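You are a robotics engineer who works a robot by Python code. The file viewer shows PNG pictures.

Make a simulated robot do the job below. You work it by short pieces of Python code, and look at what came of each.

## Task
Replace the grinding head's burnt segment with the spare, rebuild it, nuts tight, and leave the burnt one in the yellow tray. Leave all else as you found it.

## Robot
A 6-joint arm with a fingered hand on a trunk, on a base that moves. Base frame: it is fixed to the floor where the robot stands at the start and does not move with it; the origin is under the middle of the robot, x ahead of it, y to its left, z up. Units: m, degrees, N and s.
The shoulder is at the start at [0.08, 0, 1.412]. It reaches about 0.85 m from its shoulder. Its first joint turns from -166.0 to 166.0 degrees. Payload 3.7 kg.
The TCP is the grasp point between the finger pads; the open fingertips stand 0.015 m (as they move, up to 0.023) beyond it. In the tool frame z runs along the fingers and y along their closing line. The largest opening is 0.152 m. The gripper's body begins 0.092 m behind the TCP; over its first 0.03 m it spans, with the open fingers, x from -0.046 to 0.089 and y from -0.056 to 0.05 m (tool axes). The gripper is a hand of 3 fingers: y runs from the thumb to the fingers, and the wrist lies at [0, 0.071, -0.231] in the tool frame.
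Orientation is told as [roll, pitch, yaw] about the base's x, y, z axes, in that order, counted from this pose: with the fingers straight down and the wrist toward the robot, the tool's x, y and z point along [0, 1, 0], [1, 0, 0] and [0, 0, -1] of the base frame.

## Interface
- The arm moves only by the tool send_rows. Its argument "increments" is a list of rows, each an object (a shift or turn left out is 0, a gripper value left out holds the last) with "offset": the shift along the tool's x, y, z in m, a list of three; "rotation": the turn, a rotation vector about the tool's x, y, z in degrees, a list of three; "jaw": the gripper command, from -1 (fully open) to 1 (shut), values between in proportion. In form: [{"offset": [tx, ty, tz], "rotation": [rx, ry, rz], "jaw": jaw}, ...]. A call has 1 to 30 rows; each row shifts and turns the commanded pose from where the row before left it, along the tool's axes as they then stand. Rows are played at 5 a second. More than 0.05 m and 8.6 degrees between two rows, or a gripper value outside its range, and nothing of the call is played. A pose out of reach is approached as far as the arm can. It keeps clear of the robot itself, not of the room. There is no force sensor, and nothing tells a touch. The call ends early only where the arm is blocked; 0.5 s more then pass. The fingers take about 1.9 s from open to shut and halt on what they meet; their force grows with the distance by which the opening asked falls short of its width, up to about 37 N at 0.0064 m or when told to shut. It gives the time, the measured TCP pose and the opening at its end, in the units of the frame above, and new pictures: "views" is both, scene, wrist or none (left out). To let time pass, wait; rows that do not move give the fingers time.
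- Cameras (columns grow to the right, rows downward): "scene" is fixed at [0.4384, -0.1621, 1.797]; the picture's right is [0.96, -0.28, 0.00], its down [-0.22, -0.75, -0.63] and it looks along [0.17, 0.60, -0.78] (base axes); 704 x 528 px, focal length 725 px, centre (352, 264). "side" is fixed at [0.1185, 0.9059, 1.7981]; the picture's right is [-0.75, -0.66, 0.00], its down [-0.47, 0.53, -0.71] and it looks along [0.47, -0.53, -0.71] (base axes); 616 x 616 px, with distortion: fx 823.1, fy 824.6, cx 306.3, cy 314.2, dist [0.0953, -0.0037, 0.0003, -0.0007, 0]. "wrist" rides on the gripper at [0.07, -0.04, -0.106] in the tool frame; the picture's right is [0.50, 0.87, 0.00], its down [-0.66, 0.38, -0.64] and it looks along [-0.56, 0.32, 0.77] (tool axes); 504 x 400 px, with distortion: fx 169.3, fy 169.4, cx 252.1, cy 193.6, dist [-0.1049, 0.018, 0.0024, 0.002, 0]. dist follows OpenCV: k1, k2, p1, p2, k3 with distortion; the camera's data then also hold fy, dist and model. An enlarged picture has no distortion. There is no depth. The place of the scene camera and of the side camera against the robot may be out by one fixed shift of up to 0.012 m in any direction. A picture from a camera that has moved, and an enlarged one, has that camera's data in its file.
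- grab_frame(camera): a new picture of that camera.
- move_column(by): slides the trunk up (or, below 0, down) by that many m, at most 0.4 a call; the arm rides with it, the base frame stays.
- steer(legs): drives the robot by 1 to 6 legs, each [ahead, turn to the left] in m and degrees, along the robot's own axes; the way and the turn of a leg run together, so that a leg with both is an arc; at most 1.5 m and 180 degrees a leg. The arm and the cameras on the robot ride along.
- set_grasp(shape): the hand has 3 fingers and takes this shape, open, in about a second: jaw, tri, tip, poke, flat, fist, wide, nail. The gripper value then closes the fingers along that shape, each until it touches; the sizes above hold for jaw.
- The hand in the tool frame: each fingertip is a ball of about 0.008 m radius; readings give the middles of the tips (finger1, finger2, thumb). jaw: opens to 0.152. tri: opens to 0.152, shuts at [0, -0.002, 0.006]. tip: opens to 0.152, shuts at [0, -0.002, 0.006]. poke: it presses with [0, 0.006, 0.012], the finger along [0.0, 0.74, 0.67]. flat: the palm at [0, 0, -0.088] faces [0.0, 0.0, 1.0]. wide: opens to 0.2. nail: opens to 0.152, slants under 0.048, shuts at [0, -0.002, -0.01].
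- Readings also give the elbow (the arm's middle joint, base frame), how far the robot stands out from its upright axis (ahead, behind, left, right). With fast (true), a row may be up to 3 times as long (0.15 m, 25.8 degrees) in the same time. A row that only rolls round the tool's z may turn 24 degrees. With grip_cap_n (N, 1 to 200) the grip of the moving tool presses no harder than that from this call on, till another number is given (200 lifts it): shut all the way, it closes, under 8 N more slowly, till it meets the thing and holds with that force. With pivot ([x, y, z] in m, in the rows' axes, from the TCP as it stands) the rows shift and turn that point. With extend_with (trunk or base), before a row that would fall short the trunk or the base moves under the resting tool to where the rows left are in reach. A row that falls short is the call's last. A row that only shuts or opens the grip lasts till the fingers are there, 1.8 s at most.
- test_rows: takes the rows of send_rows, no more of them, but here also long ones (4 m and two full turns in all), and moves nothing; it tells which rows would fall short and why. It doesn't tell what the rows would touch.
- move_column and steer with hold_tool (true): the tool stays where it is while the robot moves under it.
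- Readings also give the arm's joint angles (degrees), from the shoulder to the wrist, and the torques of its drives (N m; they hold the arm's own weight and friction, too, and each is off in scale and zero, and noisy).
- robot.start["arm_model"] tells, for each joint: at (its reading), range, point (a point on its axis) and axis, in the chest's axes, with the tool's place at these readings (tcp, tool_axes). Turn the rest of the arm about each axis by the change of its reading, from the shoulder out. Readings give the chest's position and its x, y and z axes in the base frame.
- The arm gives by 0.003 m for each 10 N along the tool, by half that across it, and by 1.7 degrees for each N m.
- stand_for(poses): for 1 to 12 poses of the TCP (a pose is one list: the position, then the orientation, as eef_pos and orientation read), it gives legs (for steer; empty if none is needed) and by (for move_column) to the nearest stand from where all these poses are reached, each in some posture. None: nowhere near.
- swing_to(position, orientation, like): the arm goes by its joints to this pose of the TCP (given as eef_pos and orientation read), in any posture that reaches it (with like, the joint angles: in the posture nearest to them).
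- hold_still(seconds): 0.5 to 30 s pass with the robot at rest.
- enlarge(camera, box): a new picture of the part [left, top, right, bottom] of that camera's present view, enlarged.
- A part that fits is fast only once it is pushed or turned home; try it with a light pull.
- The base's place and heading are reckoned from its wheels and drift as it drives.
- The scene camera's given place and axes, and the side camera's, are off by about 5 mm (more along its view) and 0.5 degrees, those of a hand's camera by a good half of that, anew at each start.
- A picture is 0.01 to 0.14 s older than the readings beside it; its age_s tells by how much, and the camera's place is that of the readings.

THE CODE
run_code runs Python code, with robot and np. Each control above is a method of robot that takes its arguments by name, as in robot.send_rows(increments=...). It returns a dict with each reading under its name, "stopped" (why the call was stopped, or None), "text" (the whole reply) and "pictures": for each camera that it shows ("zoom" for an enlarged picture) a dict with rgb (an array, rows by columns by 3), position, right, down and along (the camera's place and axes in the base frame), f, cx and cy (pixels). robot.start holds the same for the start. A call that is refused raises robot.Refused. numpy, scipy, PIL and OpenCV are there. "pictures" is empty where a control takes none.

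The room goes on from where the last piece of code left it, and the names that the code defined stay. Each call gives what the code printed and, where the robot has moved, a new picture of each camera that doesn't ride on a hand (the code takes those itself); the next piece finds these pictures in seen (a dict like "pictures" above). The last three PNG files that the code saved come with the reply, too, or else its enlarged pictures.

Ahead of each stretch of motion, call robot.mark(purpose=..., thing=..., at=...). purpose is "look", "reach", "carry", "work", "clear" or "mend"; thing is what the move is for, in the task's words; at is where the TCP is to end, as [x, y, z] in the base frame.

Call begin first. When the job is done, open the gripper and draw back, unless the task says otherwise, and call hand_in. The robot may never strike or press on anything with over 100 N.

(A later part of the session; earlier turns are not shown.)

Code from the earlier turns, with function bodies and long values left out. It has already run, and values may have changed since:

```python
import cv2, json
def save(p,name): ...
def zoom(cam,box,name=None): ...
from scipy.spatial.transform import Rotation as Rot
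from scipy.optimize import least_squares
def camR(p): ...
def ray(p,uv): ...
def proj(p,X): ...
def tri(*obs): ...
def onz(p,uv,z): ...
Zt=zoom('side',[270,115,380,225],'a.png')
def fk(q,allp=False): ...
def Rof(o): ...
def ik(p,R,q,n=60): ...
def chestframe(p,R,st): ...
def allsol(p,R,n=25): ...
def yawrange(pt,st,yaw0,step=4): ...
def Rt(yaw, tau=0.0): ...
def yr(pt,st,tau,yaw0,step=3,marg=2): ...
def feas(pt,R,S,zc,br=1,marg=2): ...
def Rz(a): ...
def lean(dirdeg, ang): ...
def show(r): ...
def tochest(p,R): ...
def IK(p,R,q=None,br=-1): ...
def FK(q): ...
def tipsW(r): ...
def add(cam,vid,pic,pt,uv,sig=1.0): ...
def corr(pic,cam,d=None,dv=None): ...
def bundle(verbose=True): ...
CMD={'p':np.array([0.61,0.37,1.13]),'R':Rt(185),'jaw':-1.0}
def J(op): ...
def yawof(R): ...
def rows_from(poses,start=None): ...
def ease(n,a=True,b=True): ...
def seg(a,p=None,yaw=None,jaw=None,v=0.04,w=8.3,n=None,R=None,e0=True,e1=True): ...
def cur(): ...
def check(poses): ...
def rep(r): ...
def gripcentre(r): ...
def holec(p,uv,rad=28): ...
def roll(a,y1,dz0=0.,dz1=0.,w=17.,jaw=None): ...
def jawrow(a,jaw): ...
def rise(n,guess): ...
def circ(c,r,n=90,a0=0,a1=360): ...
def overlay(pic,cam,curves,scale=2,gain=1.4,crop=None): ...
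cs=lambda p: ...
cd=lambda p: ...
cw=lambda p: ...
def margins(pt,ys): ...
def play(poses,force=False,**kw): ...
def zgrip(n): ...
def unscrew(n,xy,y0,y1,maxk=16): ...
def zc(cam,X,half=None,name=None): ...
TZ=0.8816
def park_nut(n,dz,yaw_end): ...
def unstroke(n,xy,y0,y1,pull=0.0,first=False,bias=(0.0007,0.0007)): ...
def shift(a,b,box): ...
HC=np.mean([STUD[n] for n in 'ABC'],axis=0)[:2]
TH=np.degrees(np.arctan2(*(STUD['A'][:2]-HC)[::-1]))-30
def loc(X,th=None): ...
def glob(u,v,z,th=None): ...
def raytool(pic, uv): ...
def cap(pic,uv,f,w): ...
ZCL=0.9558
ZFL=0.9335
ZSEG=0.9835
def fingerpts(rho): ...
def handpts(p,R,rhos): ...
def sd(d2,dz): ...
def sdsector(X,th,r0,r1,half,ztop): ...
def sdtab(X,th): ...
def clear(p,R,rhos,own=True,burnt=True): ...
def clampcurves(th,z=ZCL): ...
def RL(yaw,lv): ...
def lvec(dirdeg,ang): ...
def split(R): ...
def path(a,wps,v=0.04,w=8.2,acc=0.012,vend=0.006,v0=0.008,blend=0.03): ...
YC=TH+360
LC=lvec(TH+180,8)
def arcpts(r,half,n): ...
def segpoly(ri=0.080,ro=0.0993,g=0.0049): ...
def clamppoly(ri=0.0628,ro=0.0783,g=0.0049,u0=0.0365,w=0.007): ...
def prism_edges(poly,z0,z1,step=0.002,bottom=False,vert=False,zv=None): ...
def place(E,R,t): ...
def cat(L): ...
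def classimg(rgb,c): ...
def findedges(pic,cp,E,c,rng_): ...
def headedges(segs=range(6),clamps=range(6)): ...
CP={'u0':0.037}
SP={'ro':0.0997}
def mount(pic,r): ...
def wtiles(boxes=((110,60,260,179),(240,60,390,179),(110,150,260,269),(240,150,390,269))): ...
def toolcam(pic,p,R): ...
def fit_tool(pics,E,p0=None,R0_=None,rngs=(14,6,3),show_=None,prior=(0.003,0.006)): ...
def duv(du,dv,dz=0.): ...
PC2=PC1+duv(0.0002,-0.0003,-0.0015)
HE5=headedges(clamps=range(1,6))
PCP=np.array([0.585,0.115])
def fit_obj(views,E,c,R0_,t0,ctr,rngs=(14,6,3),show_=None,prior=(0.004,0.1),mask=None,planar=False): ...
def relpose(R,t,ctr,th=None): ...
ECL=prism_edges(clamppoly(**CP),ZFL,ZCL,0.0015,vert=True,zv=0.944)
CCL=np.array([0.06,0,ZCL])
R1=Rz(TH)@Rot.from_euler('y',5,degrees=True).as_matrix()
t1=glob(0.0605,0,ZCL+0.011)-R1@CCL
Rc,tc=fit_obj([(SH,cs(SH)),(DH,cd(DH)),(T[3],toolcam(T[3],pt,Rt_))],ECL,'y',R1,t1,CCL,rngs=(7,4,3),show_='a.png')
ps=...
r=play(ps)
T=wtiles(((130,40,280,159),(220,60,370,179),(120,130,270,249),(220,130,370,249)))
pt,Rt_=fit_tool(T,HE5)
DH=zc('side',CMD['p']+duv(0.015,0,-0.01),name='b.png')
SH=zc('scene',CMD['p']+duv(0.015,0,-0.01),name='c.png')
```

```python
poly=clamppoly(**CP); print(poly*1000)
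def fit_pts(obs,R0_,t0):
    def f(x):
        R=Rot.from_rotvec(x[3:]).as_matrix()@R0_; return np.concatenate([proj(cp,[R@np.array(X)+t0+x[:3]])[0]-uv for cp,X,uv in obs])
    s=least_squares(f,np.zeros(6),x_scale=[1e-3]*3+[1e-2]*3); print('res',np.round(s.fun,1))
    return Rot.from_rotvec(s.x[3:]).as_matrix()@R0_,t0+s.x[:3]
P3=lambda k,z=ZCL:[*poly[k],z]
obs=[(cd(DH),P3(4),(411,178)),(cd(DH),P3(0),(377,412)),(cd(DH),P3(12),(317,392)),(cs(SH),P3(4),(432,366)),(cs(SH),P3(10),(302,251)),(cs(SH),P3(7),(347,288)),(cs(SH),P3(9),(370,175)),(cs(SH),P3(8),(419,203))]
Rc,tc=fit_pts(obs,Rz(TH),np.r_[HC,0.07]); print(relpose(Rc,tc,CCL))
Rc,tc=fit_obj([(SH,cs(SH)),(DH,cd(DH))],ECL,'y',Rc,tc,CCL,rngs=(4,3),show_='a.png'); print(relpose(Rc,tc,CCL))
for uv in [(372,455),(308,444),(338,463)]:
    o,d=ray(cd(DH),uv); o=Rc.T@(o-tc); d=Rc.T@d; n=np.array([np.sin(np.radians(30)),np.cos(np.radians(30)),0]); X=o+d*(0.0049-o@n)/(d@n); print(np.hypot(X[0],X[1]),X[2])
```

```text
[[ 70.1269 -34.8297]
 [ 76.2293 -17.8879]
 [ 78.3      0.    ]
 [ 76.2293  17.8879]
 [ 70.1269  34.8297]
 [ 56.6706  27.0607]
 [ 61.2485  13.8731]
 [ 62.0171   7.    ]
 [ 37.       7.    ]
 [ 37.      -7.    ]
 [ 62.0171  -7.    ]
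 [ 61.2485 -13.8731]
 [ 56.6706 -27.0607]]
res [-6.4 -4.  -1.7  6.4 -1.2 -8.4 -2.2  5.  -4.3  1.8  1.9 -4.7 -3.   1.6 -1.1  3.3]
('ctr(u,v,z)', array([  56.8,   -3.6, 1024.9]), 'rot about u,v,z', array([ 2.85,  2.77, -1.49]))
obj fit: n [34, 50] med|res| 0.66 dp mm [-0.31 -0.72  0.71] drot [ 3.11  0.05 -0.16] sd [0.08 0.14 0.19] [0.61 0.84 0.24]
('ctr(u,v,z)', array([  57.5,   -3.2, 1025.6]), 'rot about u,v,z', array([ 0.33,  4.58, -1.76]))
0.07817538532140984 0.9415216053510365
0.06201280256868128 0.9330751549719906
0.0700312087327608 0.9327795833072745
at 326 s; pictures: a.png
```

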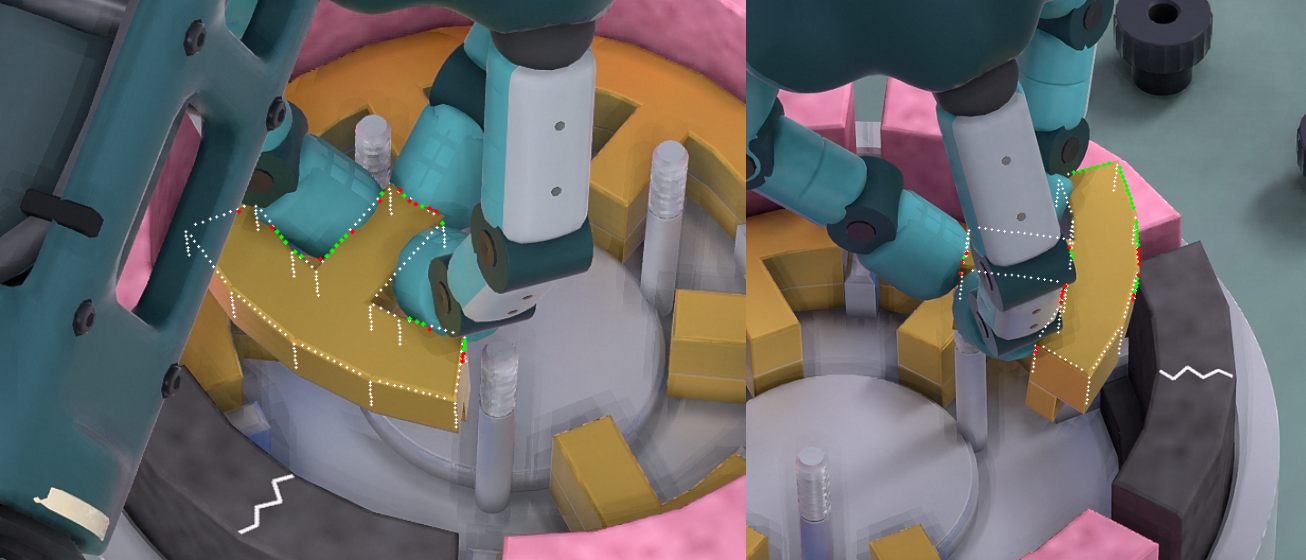

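```python
def inhand(Ro,to,p,R): return R.T@Ro,R.T@(to-p)
def toolfor(G,Ro,to): R=Ro@G[0].T; return to-R@G[1],R
Gc=inhand(Rc,tc,CMD['p']+[0.0007,0.0001,0.0003],CMD['R'])
THP=178.; Rd=Rz(THP); td=np.array([0.575,0.115,TZ+0.0228])-Rd@CCL
pd,Rdt=toolfor(Gc,Rd,td); yd,ld=split(Rdt); print(pd,yd,ld)
ps=path(cur(),[([0.61,0.24,1.03],195,None,(LC+ld)/2),(pd+[0,0,0.075],yd,None,ld),(pd+[0,0,0.004],yd,None,ld)],v=0.035,acc=0.009,v0=0.007,vend=0.004,blend=0.04); print(len(ps),check(ps))
r=play(ps); print(r['fingertips'])
DH=zc('side',[0.58,0.115,0.905],name='b.png'); Wz=zoom('wrist',[200,130,350,249],'a.png')
Rc2,tc2=fit_obj([(DH,cd(DH)),(Wz,toolcam(Wz,CMD['p'],CMD['R']))],ECL,'y',Rd,td+[0,0,0.004],CCL,rngs=(8,4,3),show_='c.png'); print(Rc2@CCL+tc2,relpose(Rc2,tc2,CCL,THP)[2:])
```

```text
[0.5981 0.1134 0.9038] 177.78753658566643 [ 0.4482 12.5751]
14 (6.0, 0, array([ -43.,   25.,    0.,   91.,   -8.,  -85., -166.]))
t329.2 cmd [0.5981 0.1134 0.9078] yaw 177.8 | err mm [-0.6  1.1 -1.2] deg [-0.3  0.1  0.2] gap 0.0191 tipr [13.6 14.   6.5] tipz [4.6 3.7 1.2] chz 1.4756
    q [-12.0, -3.4, 0.0, 104.1, -10.0, -75.2, -158.6] tq [-0.13, 6.16, 0.54, 4.65, -0.26, 0.41, 0.08]
[[0.012, 0.0065, 0.0046], [-0.0119, 0.0073, 0.0037], [0.0003, -0.0065, 0.0012]]
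obj fit: n [51, 40] med|res| 0.33 dp mm [ 0.8  -0.85 -0.46] drot [ 0.25  2.01 -0.17] sd [0.11 0.11 0.1 ] [0.29 0.51 0.25]
[0.5758 0.1142 0.9079] ('rot about u,v,z', array([-0.18, -2.02, -0.17]))
at 329 s; pictures: scene, side, b.png, a.png, c.png
```

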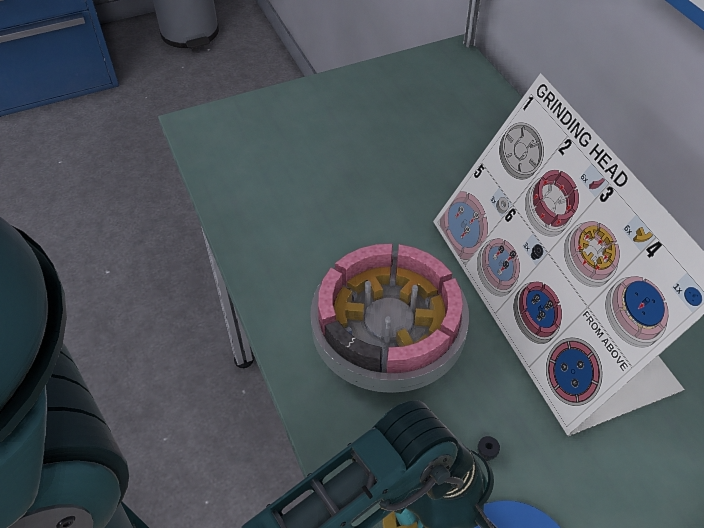

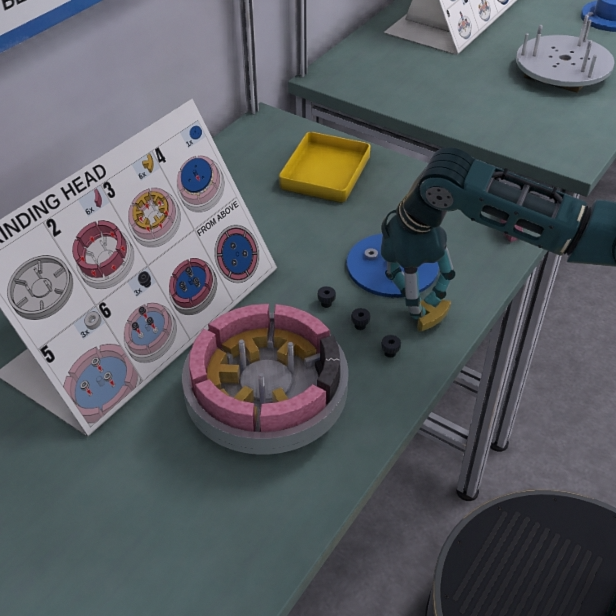

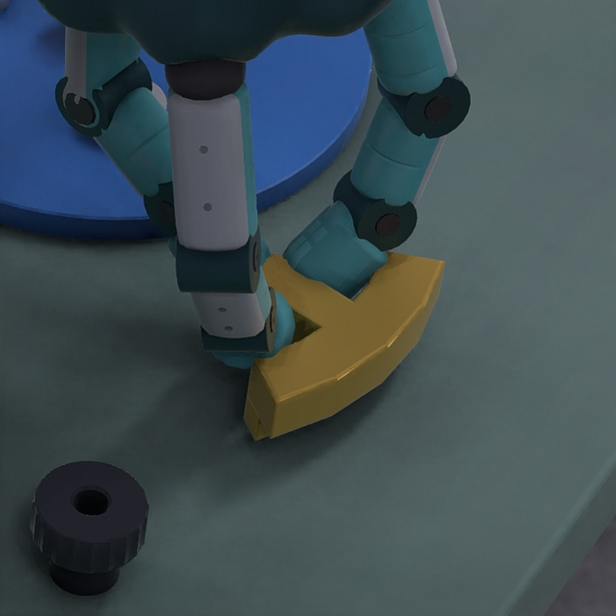

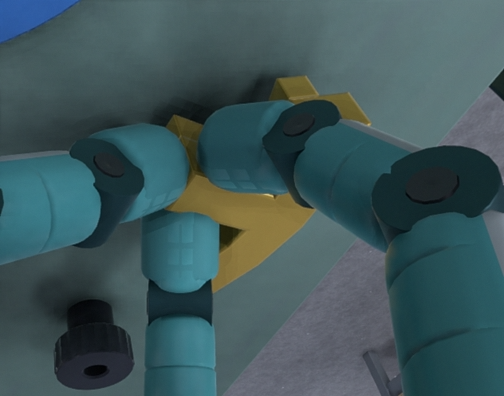

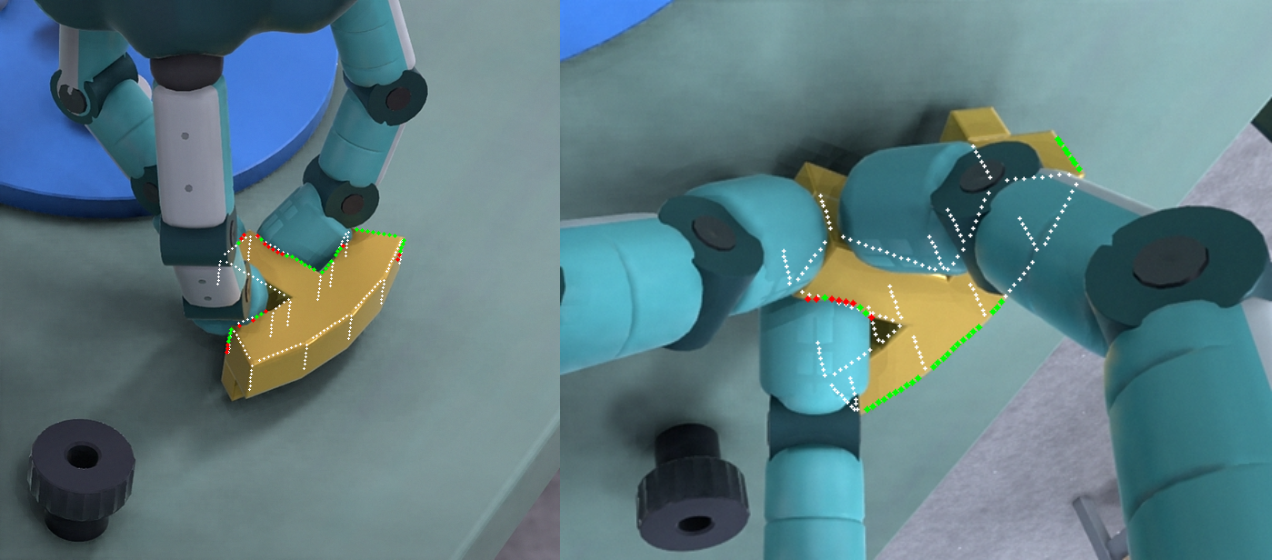

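```python
ps=seg(cur(),CMD['p']-[0,0,0.0042],v=0.0025); ps.append(ps[-1]); r=play(ps)
robot.mark(purpose='clear',thing='yellow clamp',at=(CMD['p']+[0,0,0.06]).tolist())
r=play(jawrow(cur(),J(0.023))); CCP=cur()
DH=zc('side',[0.58,0.115,0.905],name='b.png'); Wz=zoom('wrist',[200,130,350,249],'a.png')
OS2=zoom('scene',[310,290,430,380],'c.png'); OD2=zoom('side',[255,310,358,413])
```

```text
t330.4 cmd [0.5981 0.1134 0.9036] yaw 177.8 | err mm [ 0.5  0.4 -0.6] deg [-0.3  0.1  0.1] gap 0.0194 tipr [13.6 14.1  6.5] tipz [4.6 3.2 1.2] chz 1.4756
    q [-11.9, -3.4, 0.0, 103.1, -10.0, -74.3, -158.5] tq [-0.18, 7.07, 0.47, 5.25, -0.13, 0.39, 0.01]
t330.9 cmd [0.5981 0.1134 0.9036] yaw 177.8 | err mm [ 0.9  0.5 -0.6] deg [-0.3  0.1  0.2] gap 0.0213 tipr [16.1 14.8  8.7] tipz [5.  3.9 1.9] chz 1.4757
    q [-11.9, -3.4, 0.0, 103.0, -10.0, -74.2, -158.5] tq [-0.48, 6.06, 0.94, 4.25, -0.03, 0.06, -0.07]
at 331 s; pictures: scene, side, b.png, a.png, c.png
```

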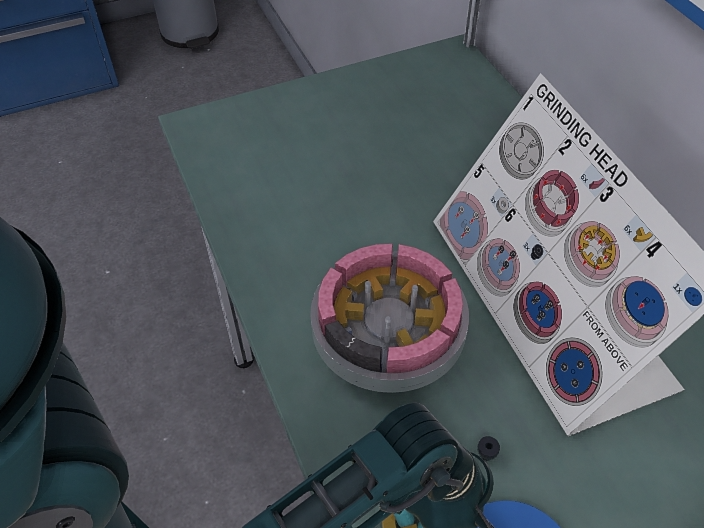

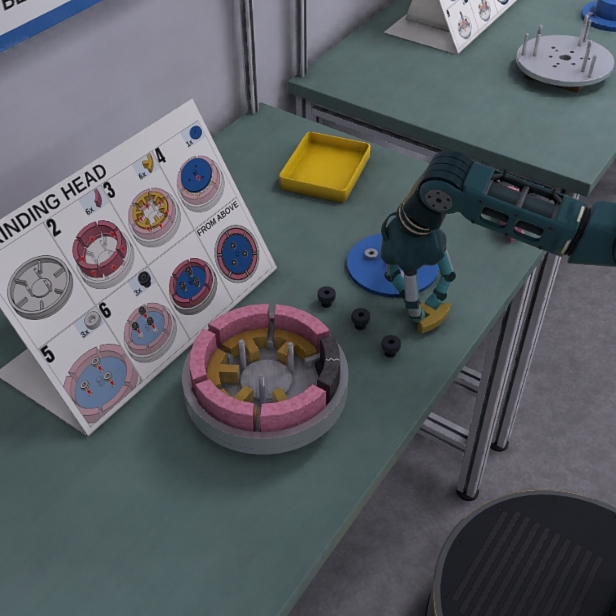

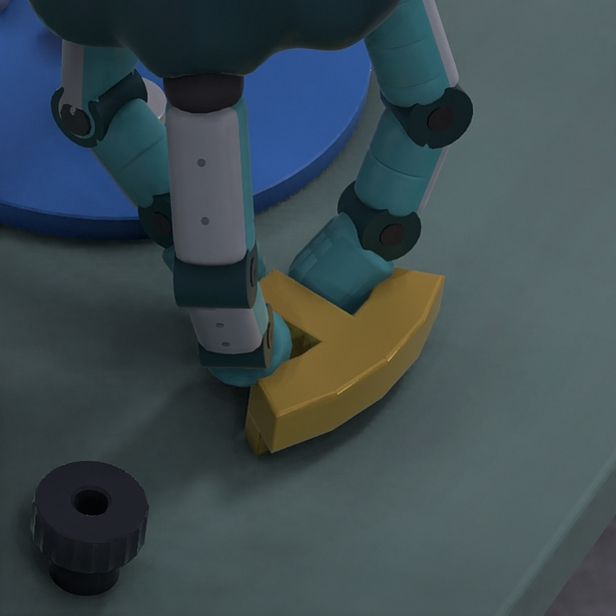

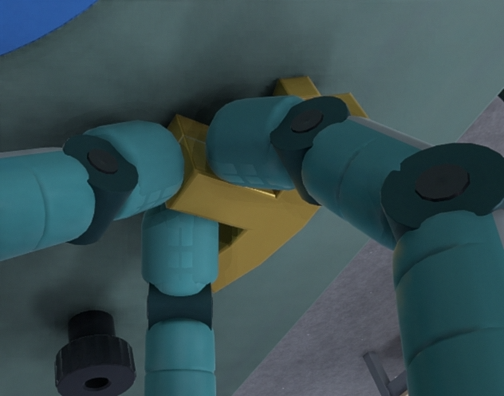

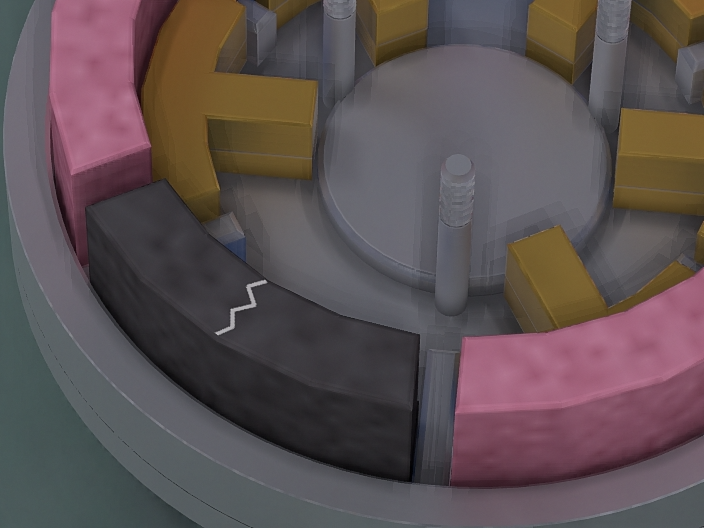

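```python
ps=[(CMD['p'],CMD['R'],J(0.026))]*2+[(CMD['p']+[0.001,0,0.001],CMD['R'],J(0.027))]; r=play(ps); print(r['fingertips'])
if min(np.hypot(*np.array(r['fingertips'])[:,:2].T))>0.018:
    PB=glob(0.0937,0,0.978)
    robot.mark(purpose='reach',thing='burnt segment',at=PB.tolist())
    ps=path(cur(),[(CMD['p']+[0.002,0,0.09],180,None),([0.585,0.25,1.03],200,J(0.04),(0,0)),(PB+[0,0,0.052],YC-2,J(0.043)),(PB+[0,0,0.030],YC,None)],blend=0.035); print(len(ps),check(ps))
    r=play(ps)
    T=wtiles(((110,50,260,169),(220,60,370,179),(110,140,260,259),(220,140,370,259)))
    pt,Rt_=fit_tool(T,HE5,show_='a.png'); print([loc(x) for x in pt+np.array(r['fingertips'])@Rt_.T])
```

```text
t332.1 cmd [0.5991 0.1134 0.9046] yaw 177.8 | err mm [ 0.1  0.1 -0.4] deg [-0.3  0.1  0.2] gap 0.0261 tipr [18.6 17.6 11.2] tipz [3.6 4.1 0.8] chz 1.4756
    q [-11.8, -3.2, 0.0, 103.3, -9.9, -74.6, -158.7] tq [-0.37, 6.15, 0.55, 4.26, -0.13, 0.33, 0.03]
[[0.0163, 0.009, 0.0036], [-0.015, 0.0093, 0.0041], [0.0003, -0.0112, 0.0008]]
at 332 s; pictures: scene, side
```

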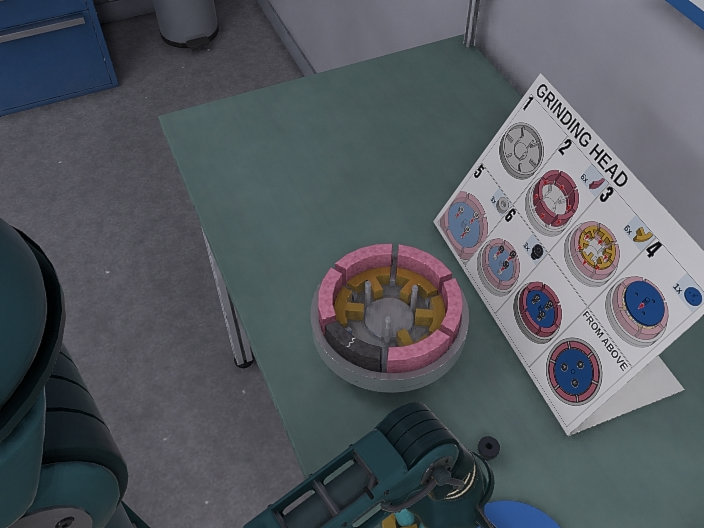

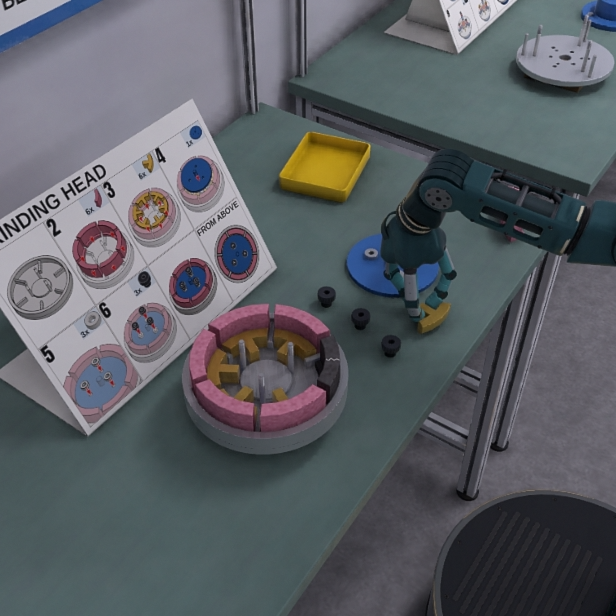

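```python
r=play(jawrow(cur(),J(0.033))); print(r['fingertips'])
DH=zc('side',[0.58,0.115,0.905],name='b.png'); Wz=zoom('wrist',[200,130,350,249],'a.png')
```

```text
t333.6 cmd [0.5991 0.1134 0.9046] yaw 177.8 | err mm [0.6 0.1 0.6] deg [-0.1  0.2  0.2] gap 0.0327 tipr [25.6 25.8 24.6] tipz [7.8 5.9 6.3] chz 1.4756
    q [-11.7, -3.1, 0.0, 103.0, -9.9, -74.5, -158.7] tq [-0.15, 5.61, 0.72, 3.5, -0.08, 0.19, 0.06]
[[0.0221, 0.0129, 0.0078], [-0.0219, 0.0137, 0.0059], [-0.0006, -0.0246, 0.0063]]
at 334 s; pictures: scene, side, b.png, a.png
```

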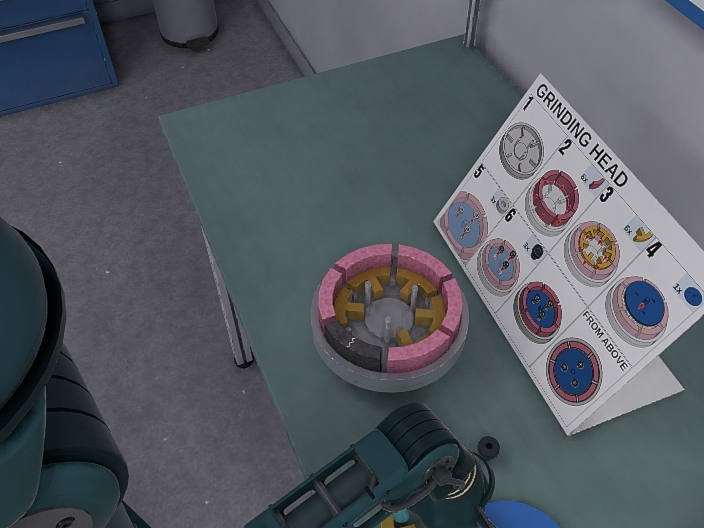

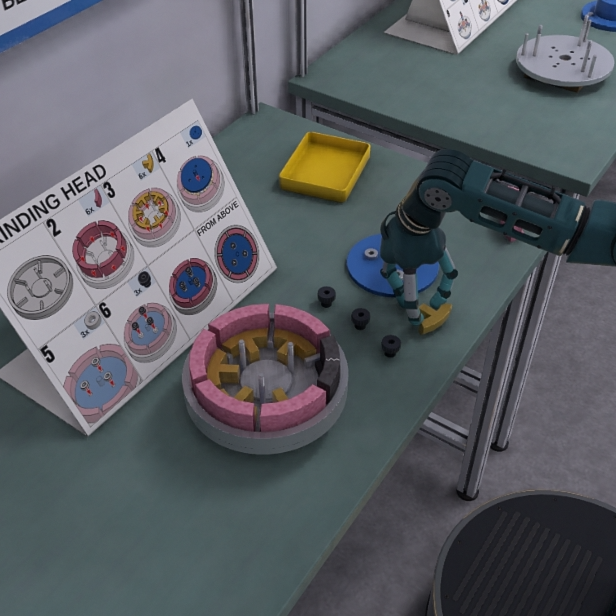

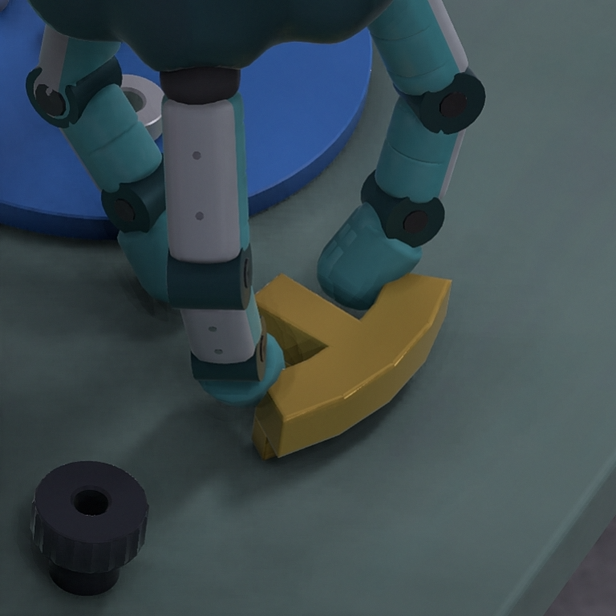

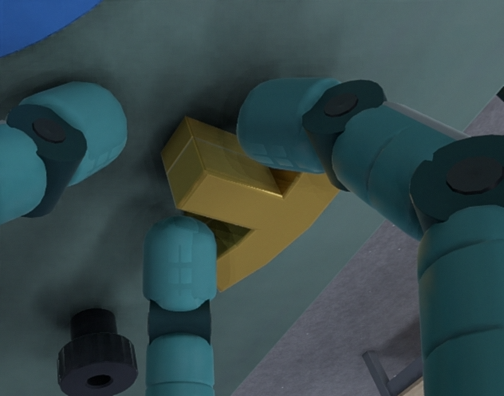

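```python
PB=glob(0.0937,0,0.978)
robot.mark(purpose='reach',thing='burnt segment',at=PB.tolist())
ps=path(cur(),[(CMD['p']+[0.004,0,0.015],None,None),(CMD['p']+[0.004,0,0.09],180,None),([0.585,0.25,1.03],200,J(0.04),(0,0)),(PB+[0,0,0.052],YC-2,J(0.043)),(PB+[0,0,0.030],YC,None)],blend=[0.006,0.035,0.035,0.035]); print(len(ps),check(ps))
r=play(ps)
T=wtiles(((110,50,260,169),(220,60,370,179),(110,140,260,259),(220,140,370,259)))
pt,Rt_=fit_tool(T,HE5,show_='a.png'); print([loc(x) for x in pt+np.array(r['fingertips'])@Rt_.T])
```

```text
12 (6.3, 11, array([ -46.,   10.,    0.,  108.,  -10.,  -79., -166.]))
t336.7 cmd [0.5774 0.3427 1.008 ] yaw 217.5 | err mm [ 0.3 -0.3 -1.9] deg [-0.1  0.1  0.2] gap 0.0425 tipr [30. 29. 29.] tipz [5.7 5.9 6. ] chz 1.4756
    q [-46.1, 10.3, 0.0, 107.4, -10.0, -79.0, -166.2] tq [0.03, 9.28, 0.29, 4.12, -0.27, 0.74, 0.04]
tool fit: n 189 med|res| 0.56 dp mm [ 1.66 -0.2   0.47] drot [0.22 0.54 0.43] sd [0.15 0.09 0.22]
[array([ 107.8,   26.9, 1002.6]), array([ 107.1,  -24. , 1002.9]), array([  63.5,    0.5, 1002.3])]
at 337 s; pictures: scene, side, a.png
```

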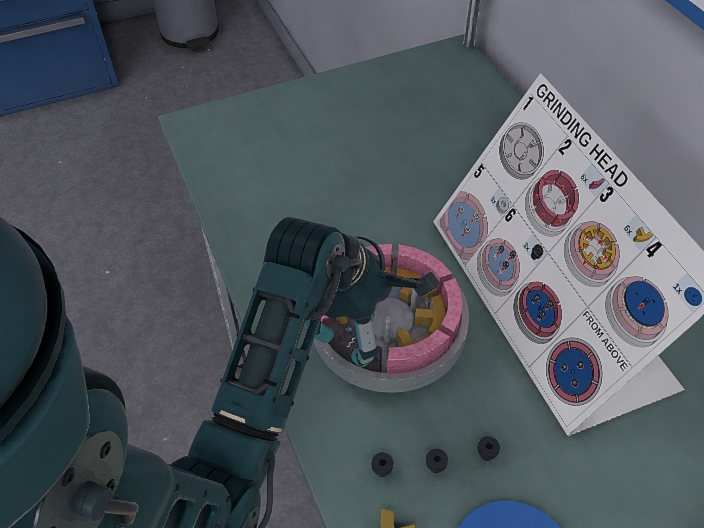

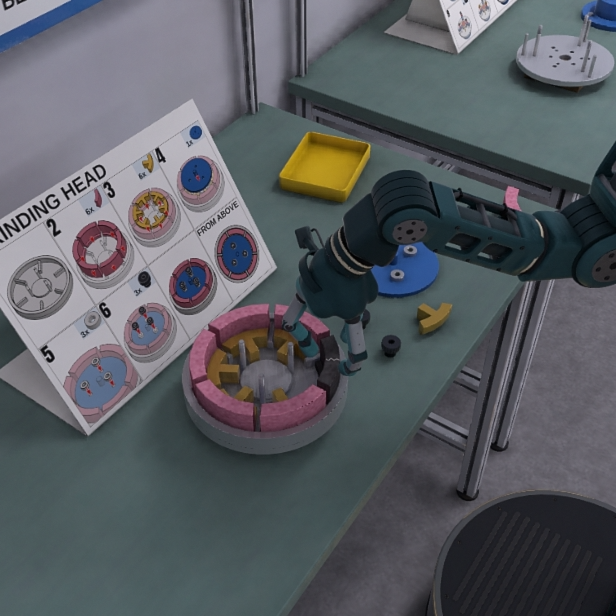

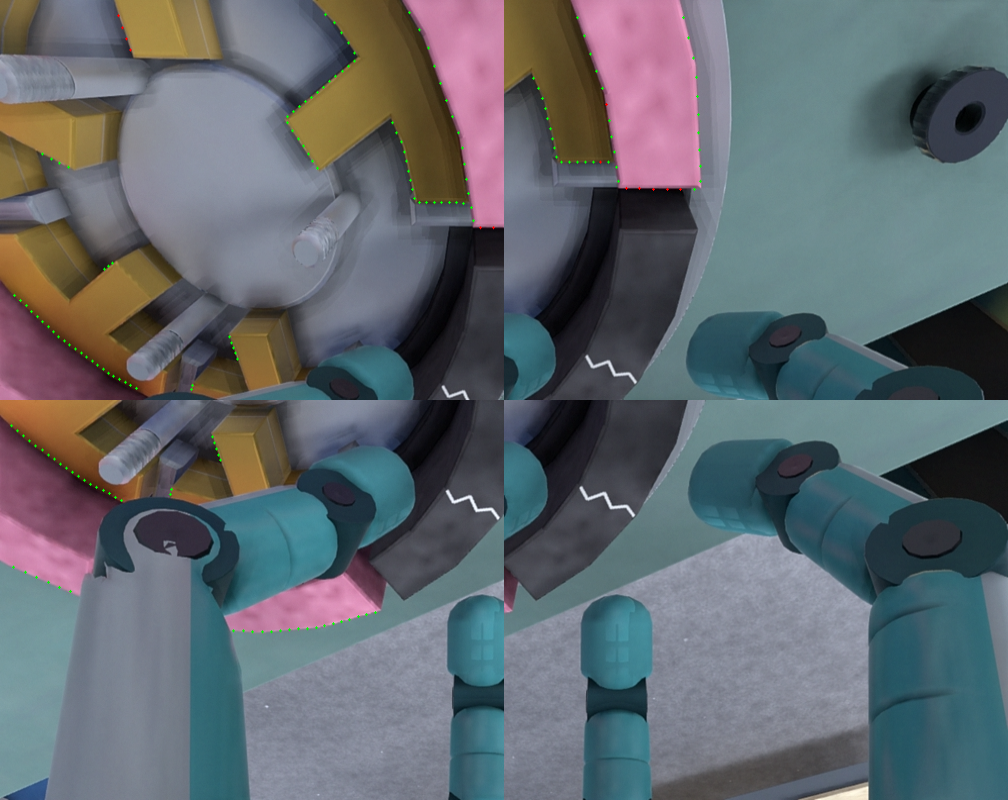

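```python
PB1=PB+duv(0.0012,-0.001,-0.0005)
ps=seg(cur(),PB1,v=0.011); ps.append(ps[-1]); ps+=jawrow(ps[-1],1.0)
r=play(ps,grip_cap_n=30); print(r['fingertips'])
T=wtiles(((110,50,260,169),(220,60,370,179),(110,140,260,259),(220,140,370,259)))
pt,Rt_=fit_tool(T,HE5,show_='a.png'); print([loc(x) for x in pt+np.array(r['fingertips'])@Rt_.T]); GB=(pt,Rt_,cur())
DH=zoom('side',[255,310,358,413],'b.png'); SH=zoom('scene',[310,290,430,380],'c.png')
```

```text
t339.1 cmd [0.5759 0.3428 0.9775] yaw 217.5 | err mm [0.8 1.2 0.2] deg [0. 0. 0.] gap 0.0245 tipr [15.5 15.5 21.4] tipz [4.5 4.  5.4] chz 1.4756
    q [-46.6, 8.7, 0.0, 102.7, -10.7, -72.9, -164.3] tq [-0.37, 9.09, 0.5, 4.52, -0.18, 0.75, -0.02]
[[0.0128, 0.0087, 0.0045], [-0.013, 0.0085, 0.004], [-0.0003, -0.0214, 0.0054]]
tool fit: n 134 med|res| 0.73 dp mm [0.52 0.41 0.15] drot [0.48 0.09 0.08] sd [0.07 0.06 0.22]
[array([102.9,  11.8, 973. ]), array([102.7, -14. , 973.7]), array([ 72.8,  -1.4, 972.3])]
at 339 s; pictures: scene, side, a.png, b.png, c.png
```

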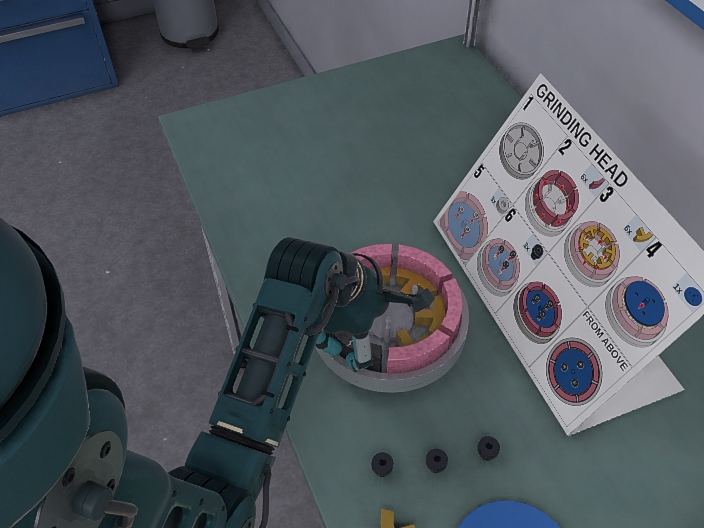

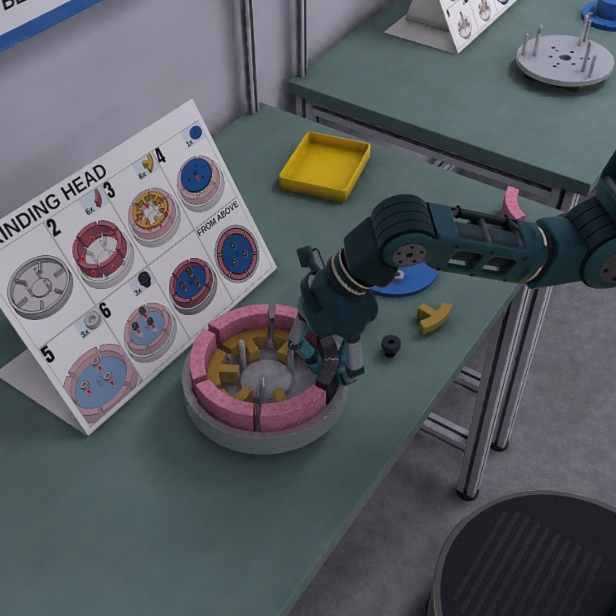

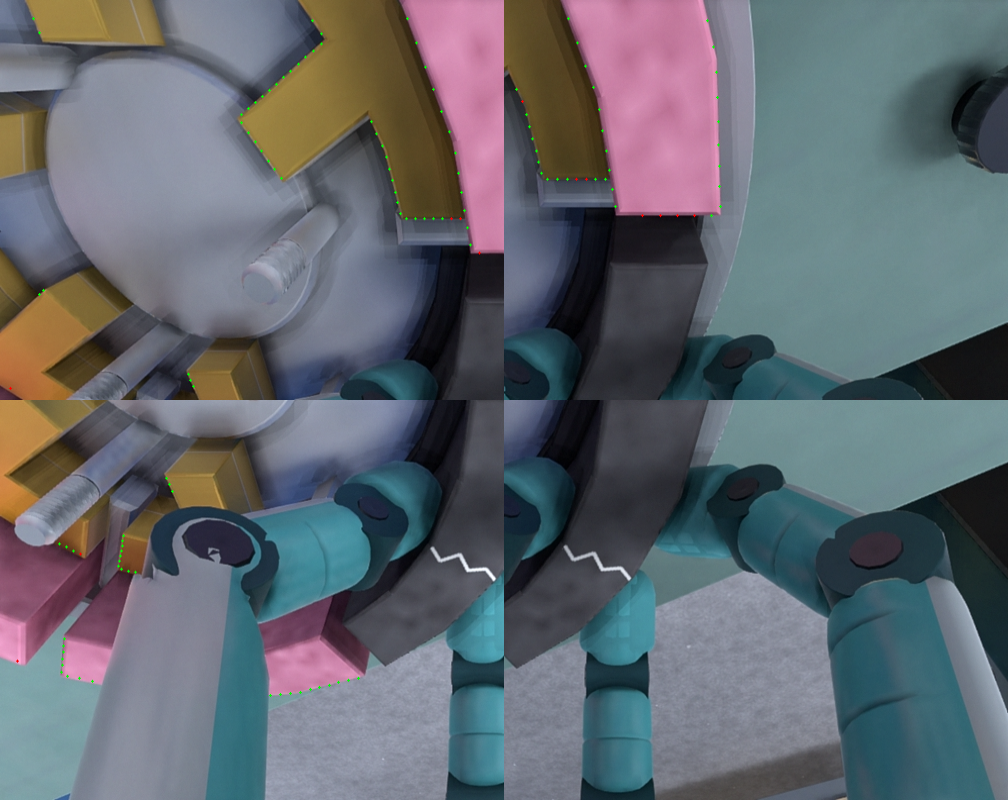

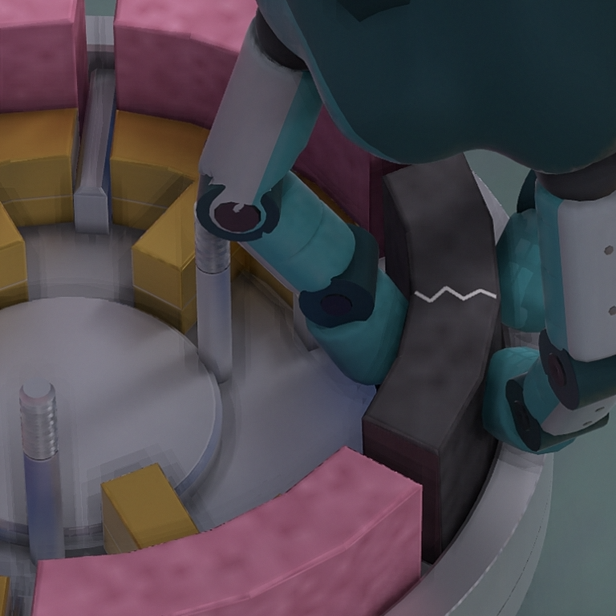

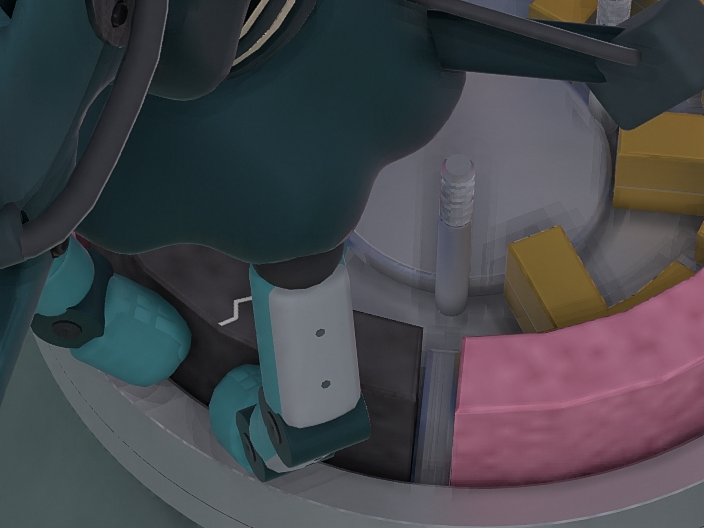

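```python
tc_=[onz(cd(Zt),uv,TZ+0.03) for uv in [(46,346),(421,427),(566,158),(213,88)]]; print(np.array(tc_)); TRAYC=np.mean(tc_,0); print(TRAYC, onz(cd(Zt),(415,488),TZ),onz(cd(Zt),(415,424),TZ+0.03))
robot.mark(purpose='carry',thing='burnt segment to the yellow tray',at=[TRAYC[0]-0.012,TRAYC[1],0.928])
ps=path(cur(),[(PB1+duv(0.0008,0.0005,0.008),None,None),(PB1+duv(0.0008,0.0005,0.03),None,None)],v=0.006,acc=0.002,v0=0.002,vend=0.006,blend=0.003); print(len(ps))
r=play(ps); print(r['fingertips'])
T=wtiles(((110,50,260,169),(220,60,370,179),(110,140,260,259),(220,140,370,259)))
pt,Rt_=fit_tool(T,HE5,show_='a.png')
DH=zoom('side',[255,300,358,403],'b.png'); SH=zoom('scene',[300,290,420,380],'c.png')
```

```text
[[ 0.9808  0.0218  0.9116]
 [ 0.8617 -0.0247  0.9116]
 [ 0.9216 -0.1744  0.9116]
 [ 1.0406 -0.1277  0.9116]]
[ 0.9512 -0.0762  0.9116] [ 0.8674 -0.03    0.8816] [ 0.8642 -0.0247  0.9116]
7
t341.2 cmd [0.5755 0.3419 1.0075] yaw 217.5 | err mm [-1.5  0.5 -0.5] deg [0. 0. 0.] gap 0.0242 tipr [13.  12.8 22. ] tipz [3.4 3.3 6. ] chz 1.4756
    q [-46.6, 10.0, 0.0, 107.8, -10.5, -79.2, -165.4] tq [0.22, 10.37, 0.33, 4.58, -0.18, 0.79, 0.01]
[[0.011, 0.007, 0.0034], [-0.0107, 0.007, 0.0033], [0.0009, -0.022, 0.006]]
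tool fit: n 185 med|res| 0.53 dp mm [-0.48  0.83  0.48] drot [0.07 0.31 0.08] sd [0.11 0.07 0.26]
at 341 s; pictures: scene, side, a.png, b.png, c.png
```

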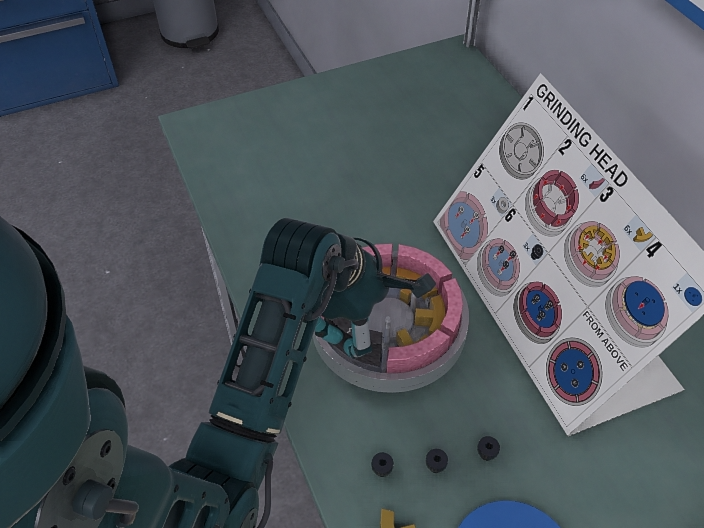

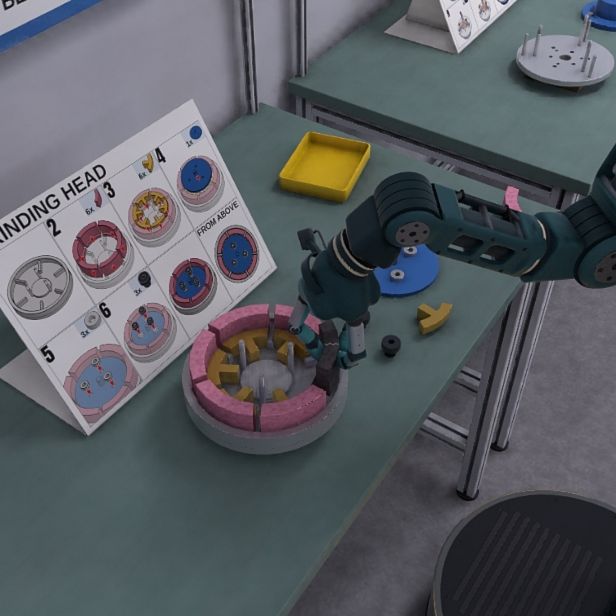

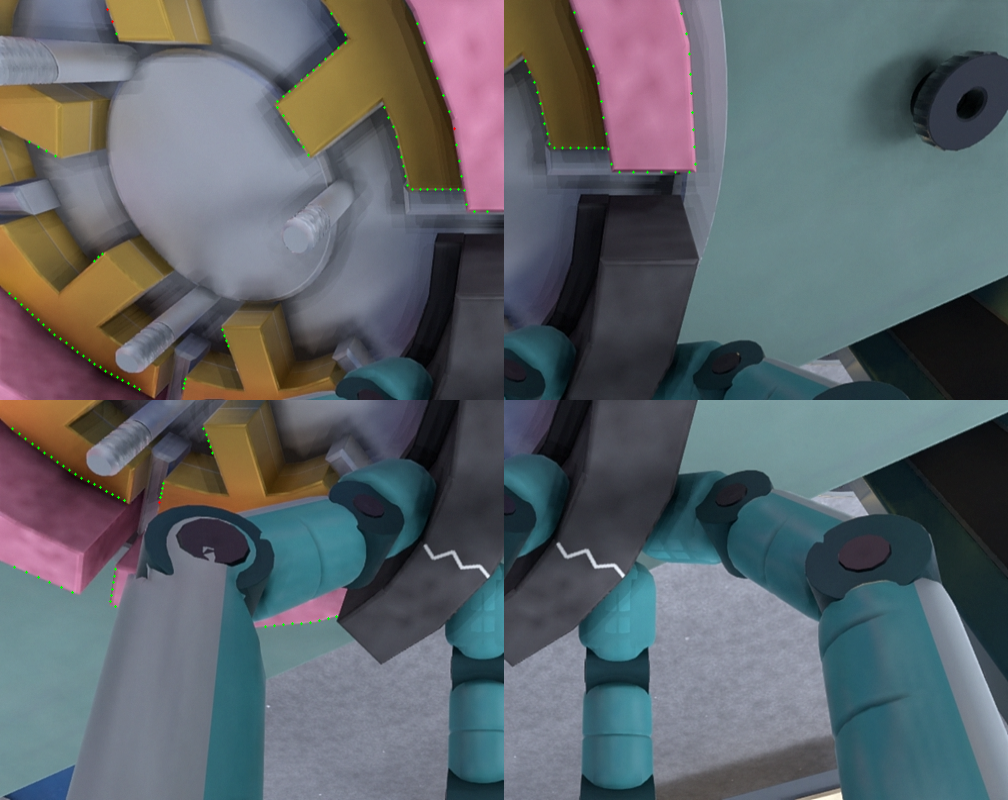

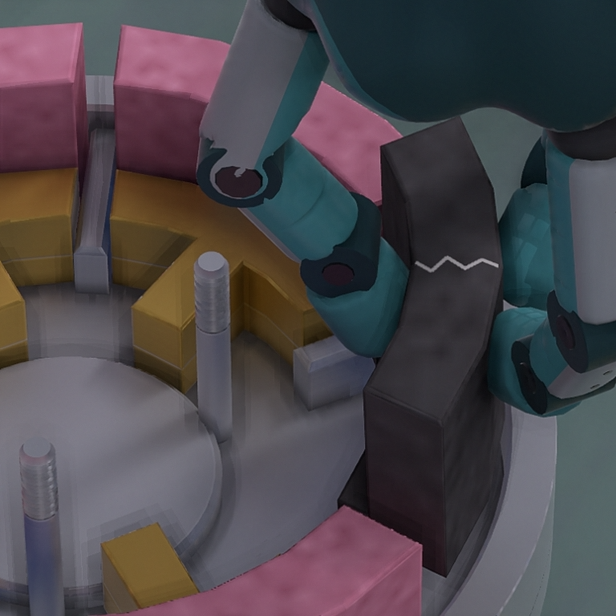

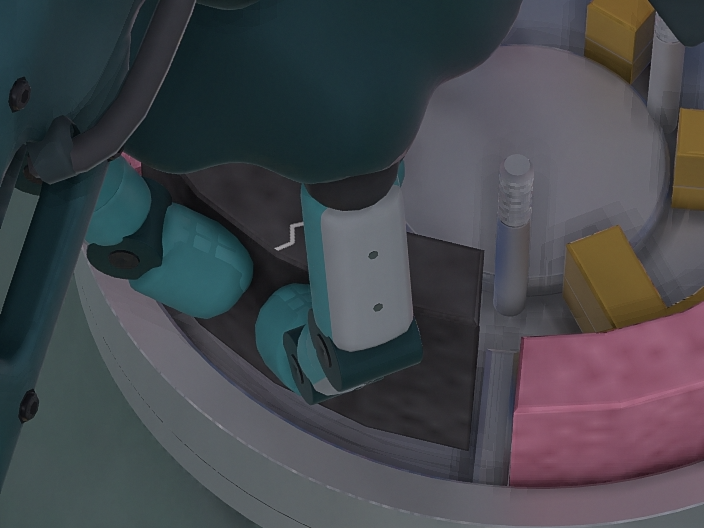

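```python
sp=segpoly(**SP); Q3=lambda k,z=ZSEG:[*sp[k],z]; CSG=np.array([0.09,0,ZSEG])
obs=[(cd(DH),Q3(5),(382,146)),(cd(DH),Q3(4),(460,115)),(cd(DH),Q3(9),(365,386)),(cd(DH),Q3(0),(442,420)),(cd(DH),Q3(0,ZFL),(445,576)),(cs(SH),Q3(5),(484,249)),(cs(SH),Q3(4),(479,323)),(cs(SH),Q3(4,ZFL),(469,449))]
Rb,tb=fit_pts(obs,Rz(TH),np.r_[HC,0.03]); print(relpose(Rb,tb,CSG), loc(Rb@np.array([0.09,0,ZFL])+tb))
Gb=inhand(Rb,tb,pt,Rt_)
THT=158.; Rd=Rz(THT); td=np.array([TRAYC[0]-0.008,TRAYC[1]+0.002,TZ+0.003+0.05])-Rd@np.array([0.086,0,ZSEG])
pd,Rdt=toolfor(Gb,Rd,td); yd,ld=split(Rdt); print(pd,yd,ld)
for z in (1.06,1.045,1.03): print(z,check([(np.array([pd[0],pd[1],z]),Rdt,0)]))
```

```text
res [-2.4 -1.9 -1.7 -0.8 -0.8 -0.9  1.4  2.3 -0.1 -1.  -0.1  0.6 -1.7  2.1 -1.4 -0.1]
('ctr(u,v,z)', array([  88.2,   -0.8, 1014.2]), 'rot about u,v,z', array([-0.17, -1.31,  0.85])) [ 89.4  -0.9 964.2]
[ 0.9331 -0.0693  0.9282] 157.2300799516242 [-0.3564 -1.0486]
1.06 (10.7, 0, array([  14.,   51.,    0.,   47.,  -12.,  -59., -161.]))
1.045 (11.5, 0, array([  14.,   51.,    0.,   43.,  -13.,  -55., -160.]))
1.03 (12.6, 0, array([  14.,   52.,    0.,   39.,  -13.,  -52., -159.]))
at 341 s; pictures: none, as the robot has not moved
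```

```python
ps=path(cur(),[(CMD['p']+[0,0,0.05],YC-3,None),([0.70,0.10,1.058],172,None,ld),([pd[0],pd[1],1.045],yd,None,ld)],v=0.042,acc=0.010,v0=0.008,vend=0.008,blend=[0.02,0.1]); print(len(ps),check(ps))
r=play(ps); print(r['fingertips'])
Wz=zoom('wrist',[102,20,402,258],'a.png'); DH=zc('side',[pd[0],pd[1],0.96],80,'b.png')
fl=[np.array([p[0],p[1],TZ+0.03]) for p in tc_]; print(proj(toolcam(Wz,CMD['p'],CMD['R']),np.array(fl)))
```

```text
18 (6.6, 0, array([ -47.,   11.,    0.,  109.,  -11.,  -81., -165.]))
t345.3 cmd [ 0.9331 -0.0693  1.045 ] yaw 157.2 | err mm [-0.3 -1.6  0. ] deg [ 0.4  0.3 -0. ] gap 0.0255 tipr [13.  12.8 22. ] tipz [3.4 3.3 6. ] chz 1.4756
    q [14.0, 51.4, 0.0, 42.8, -12.3, -55.0, -160.7] tq [-0.7, 19.22, 0.22, 5.52, -0.34, 1.12, 0.01]
[[0.011, 0.007, 0.0034], [-0.0107, 0.007, 0.0033], [0.0009, -0.022, 0.006]]
[[209.0983 272.5789]
 [316.4729 250.5094]
 [295.1557  53.0695]
 [134.3661 109.167 ]]
at 345 s; pictures: scene, side, a.png, b.png
```

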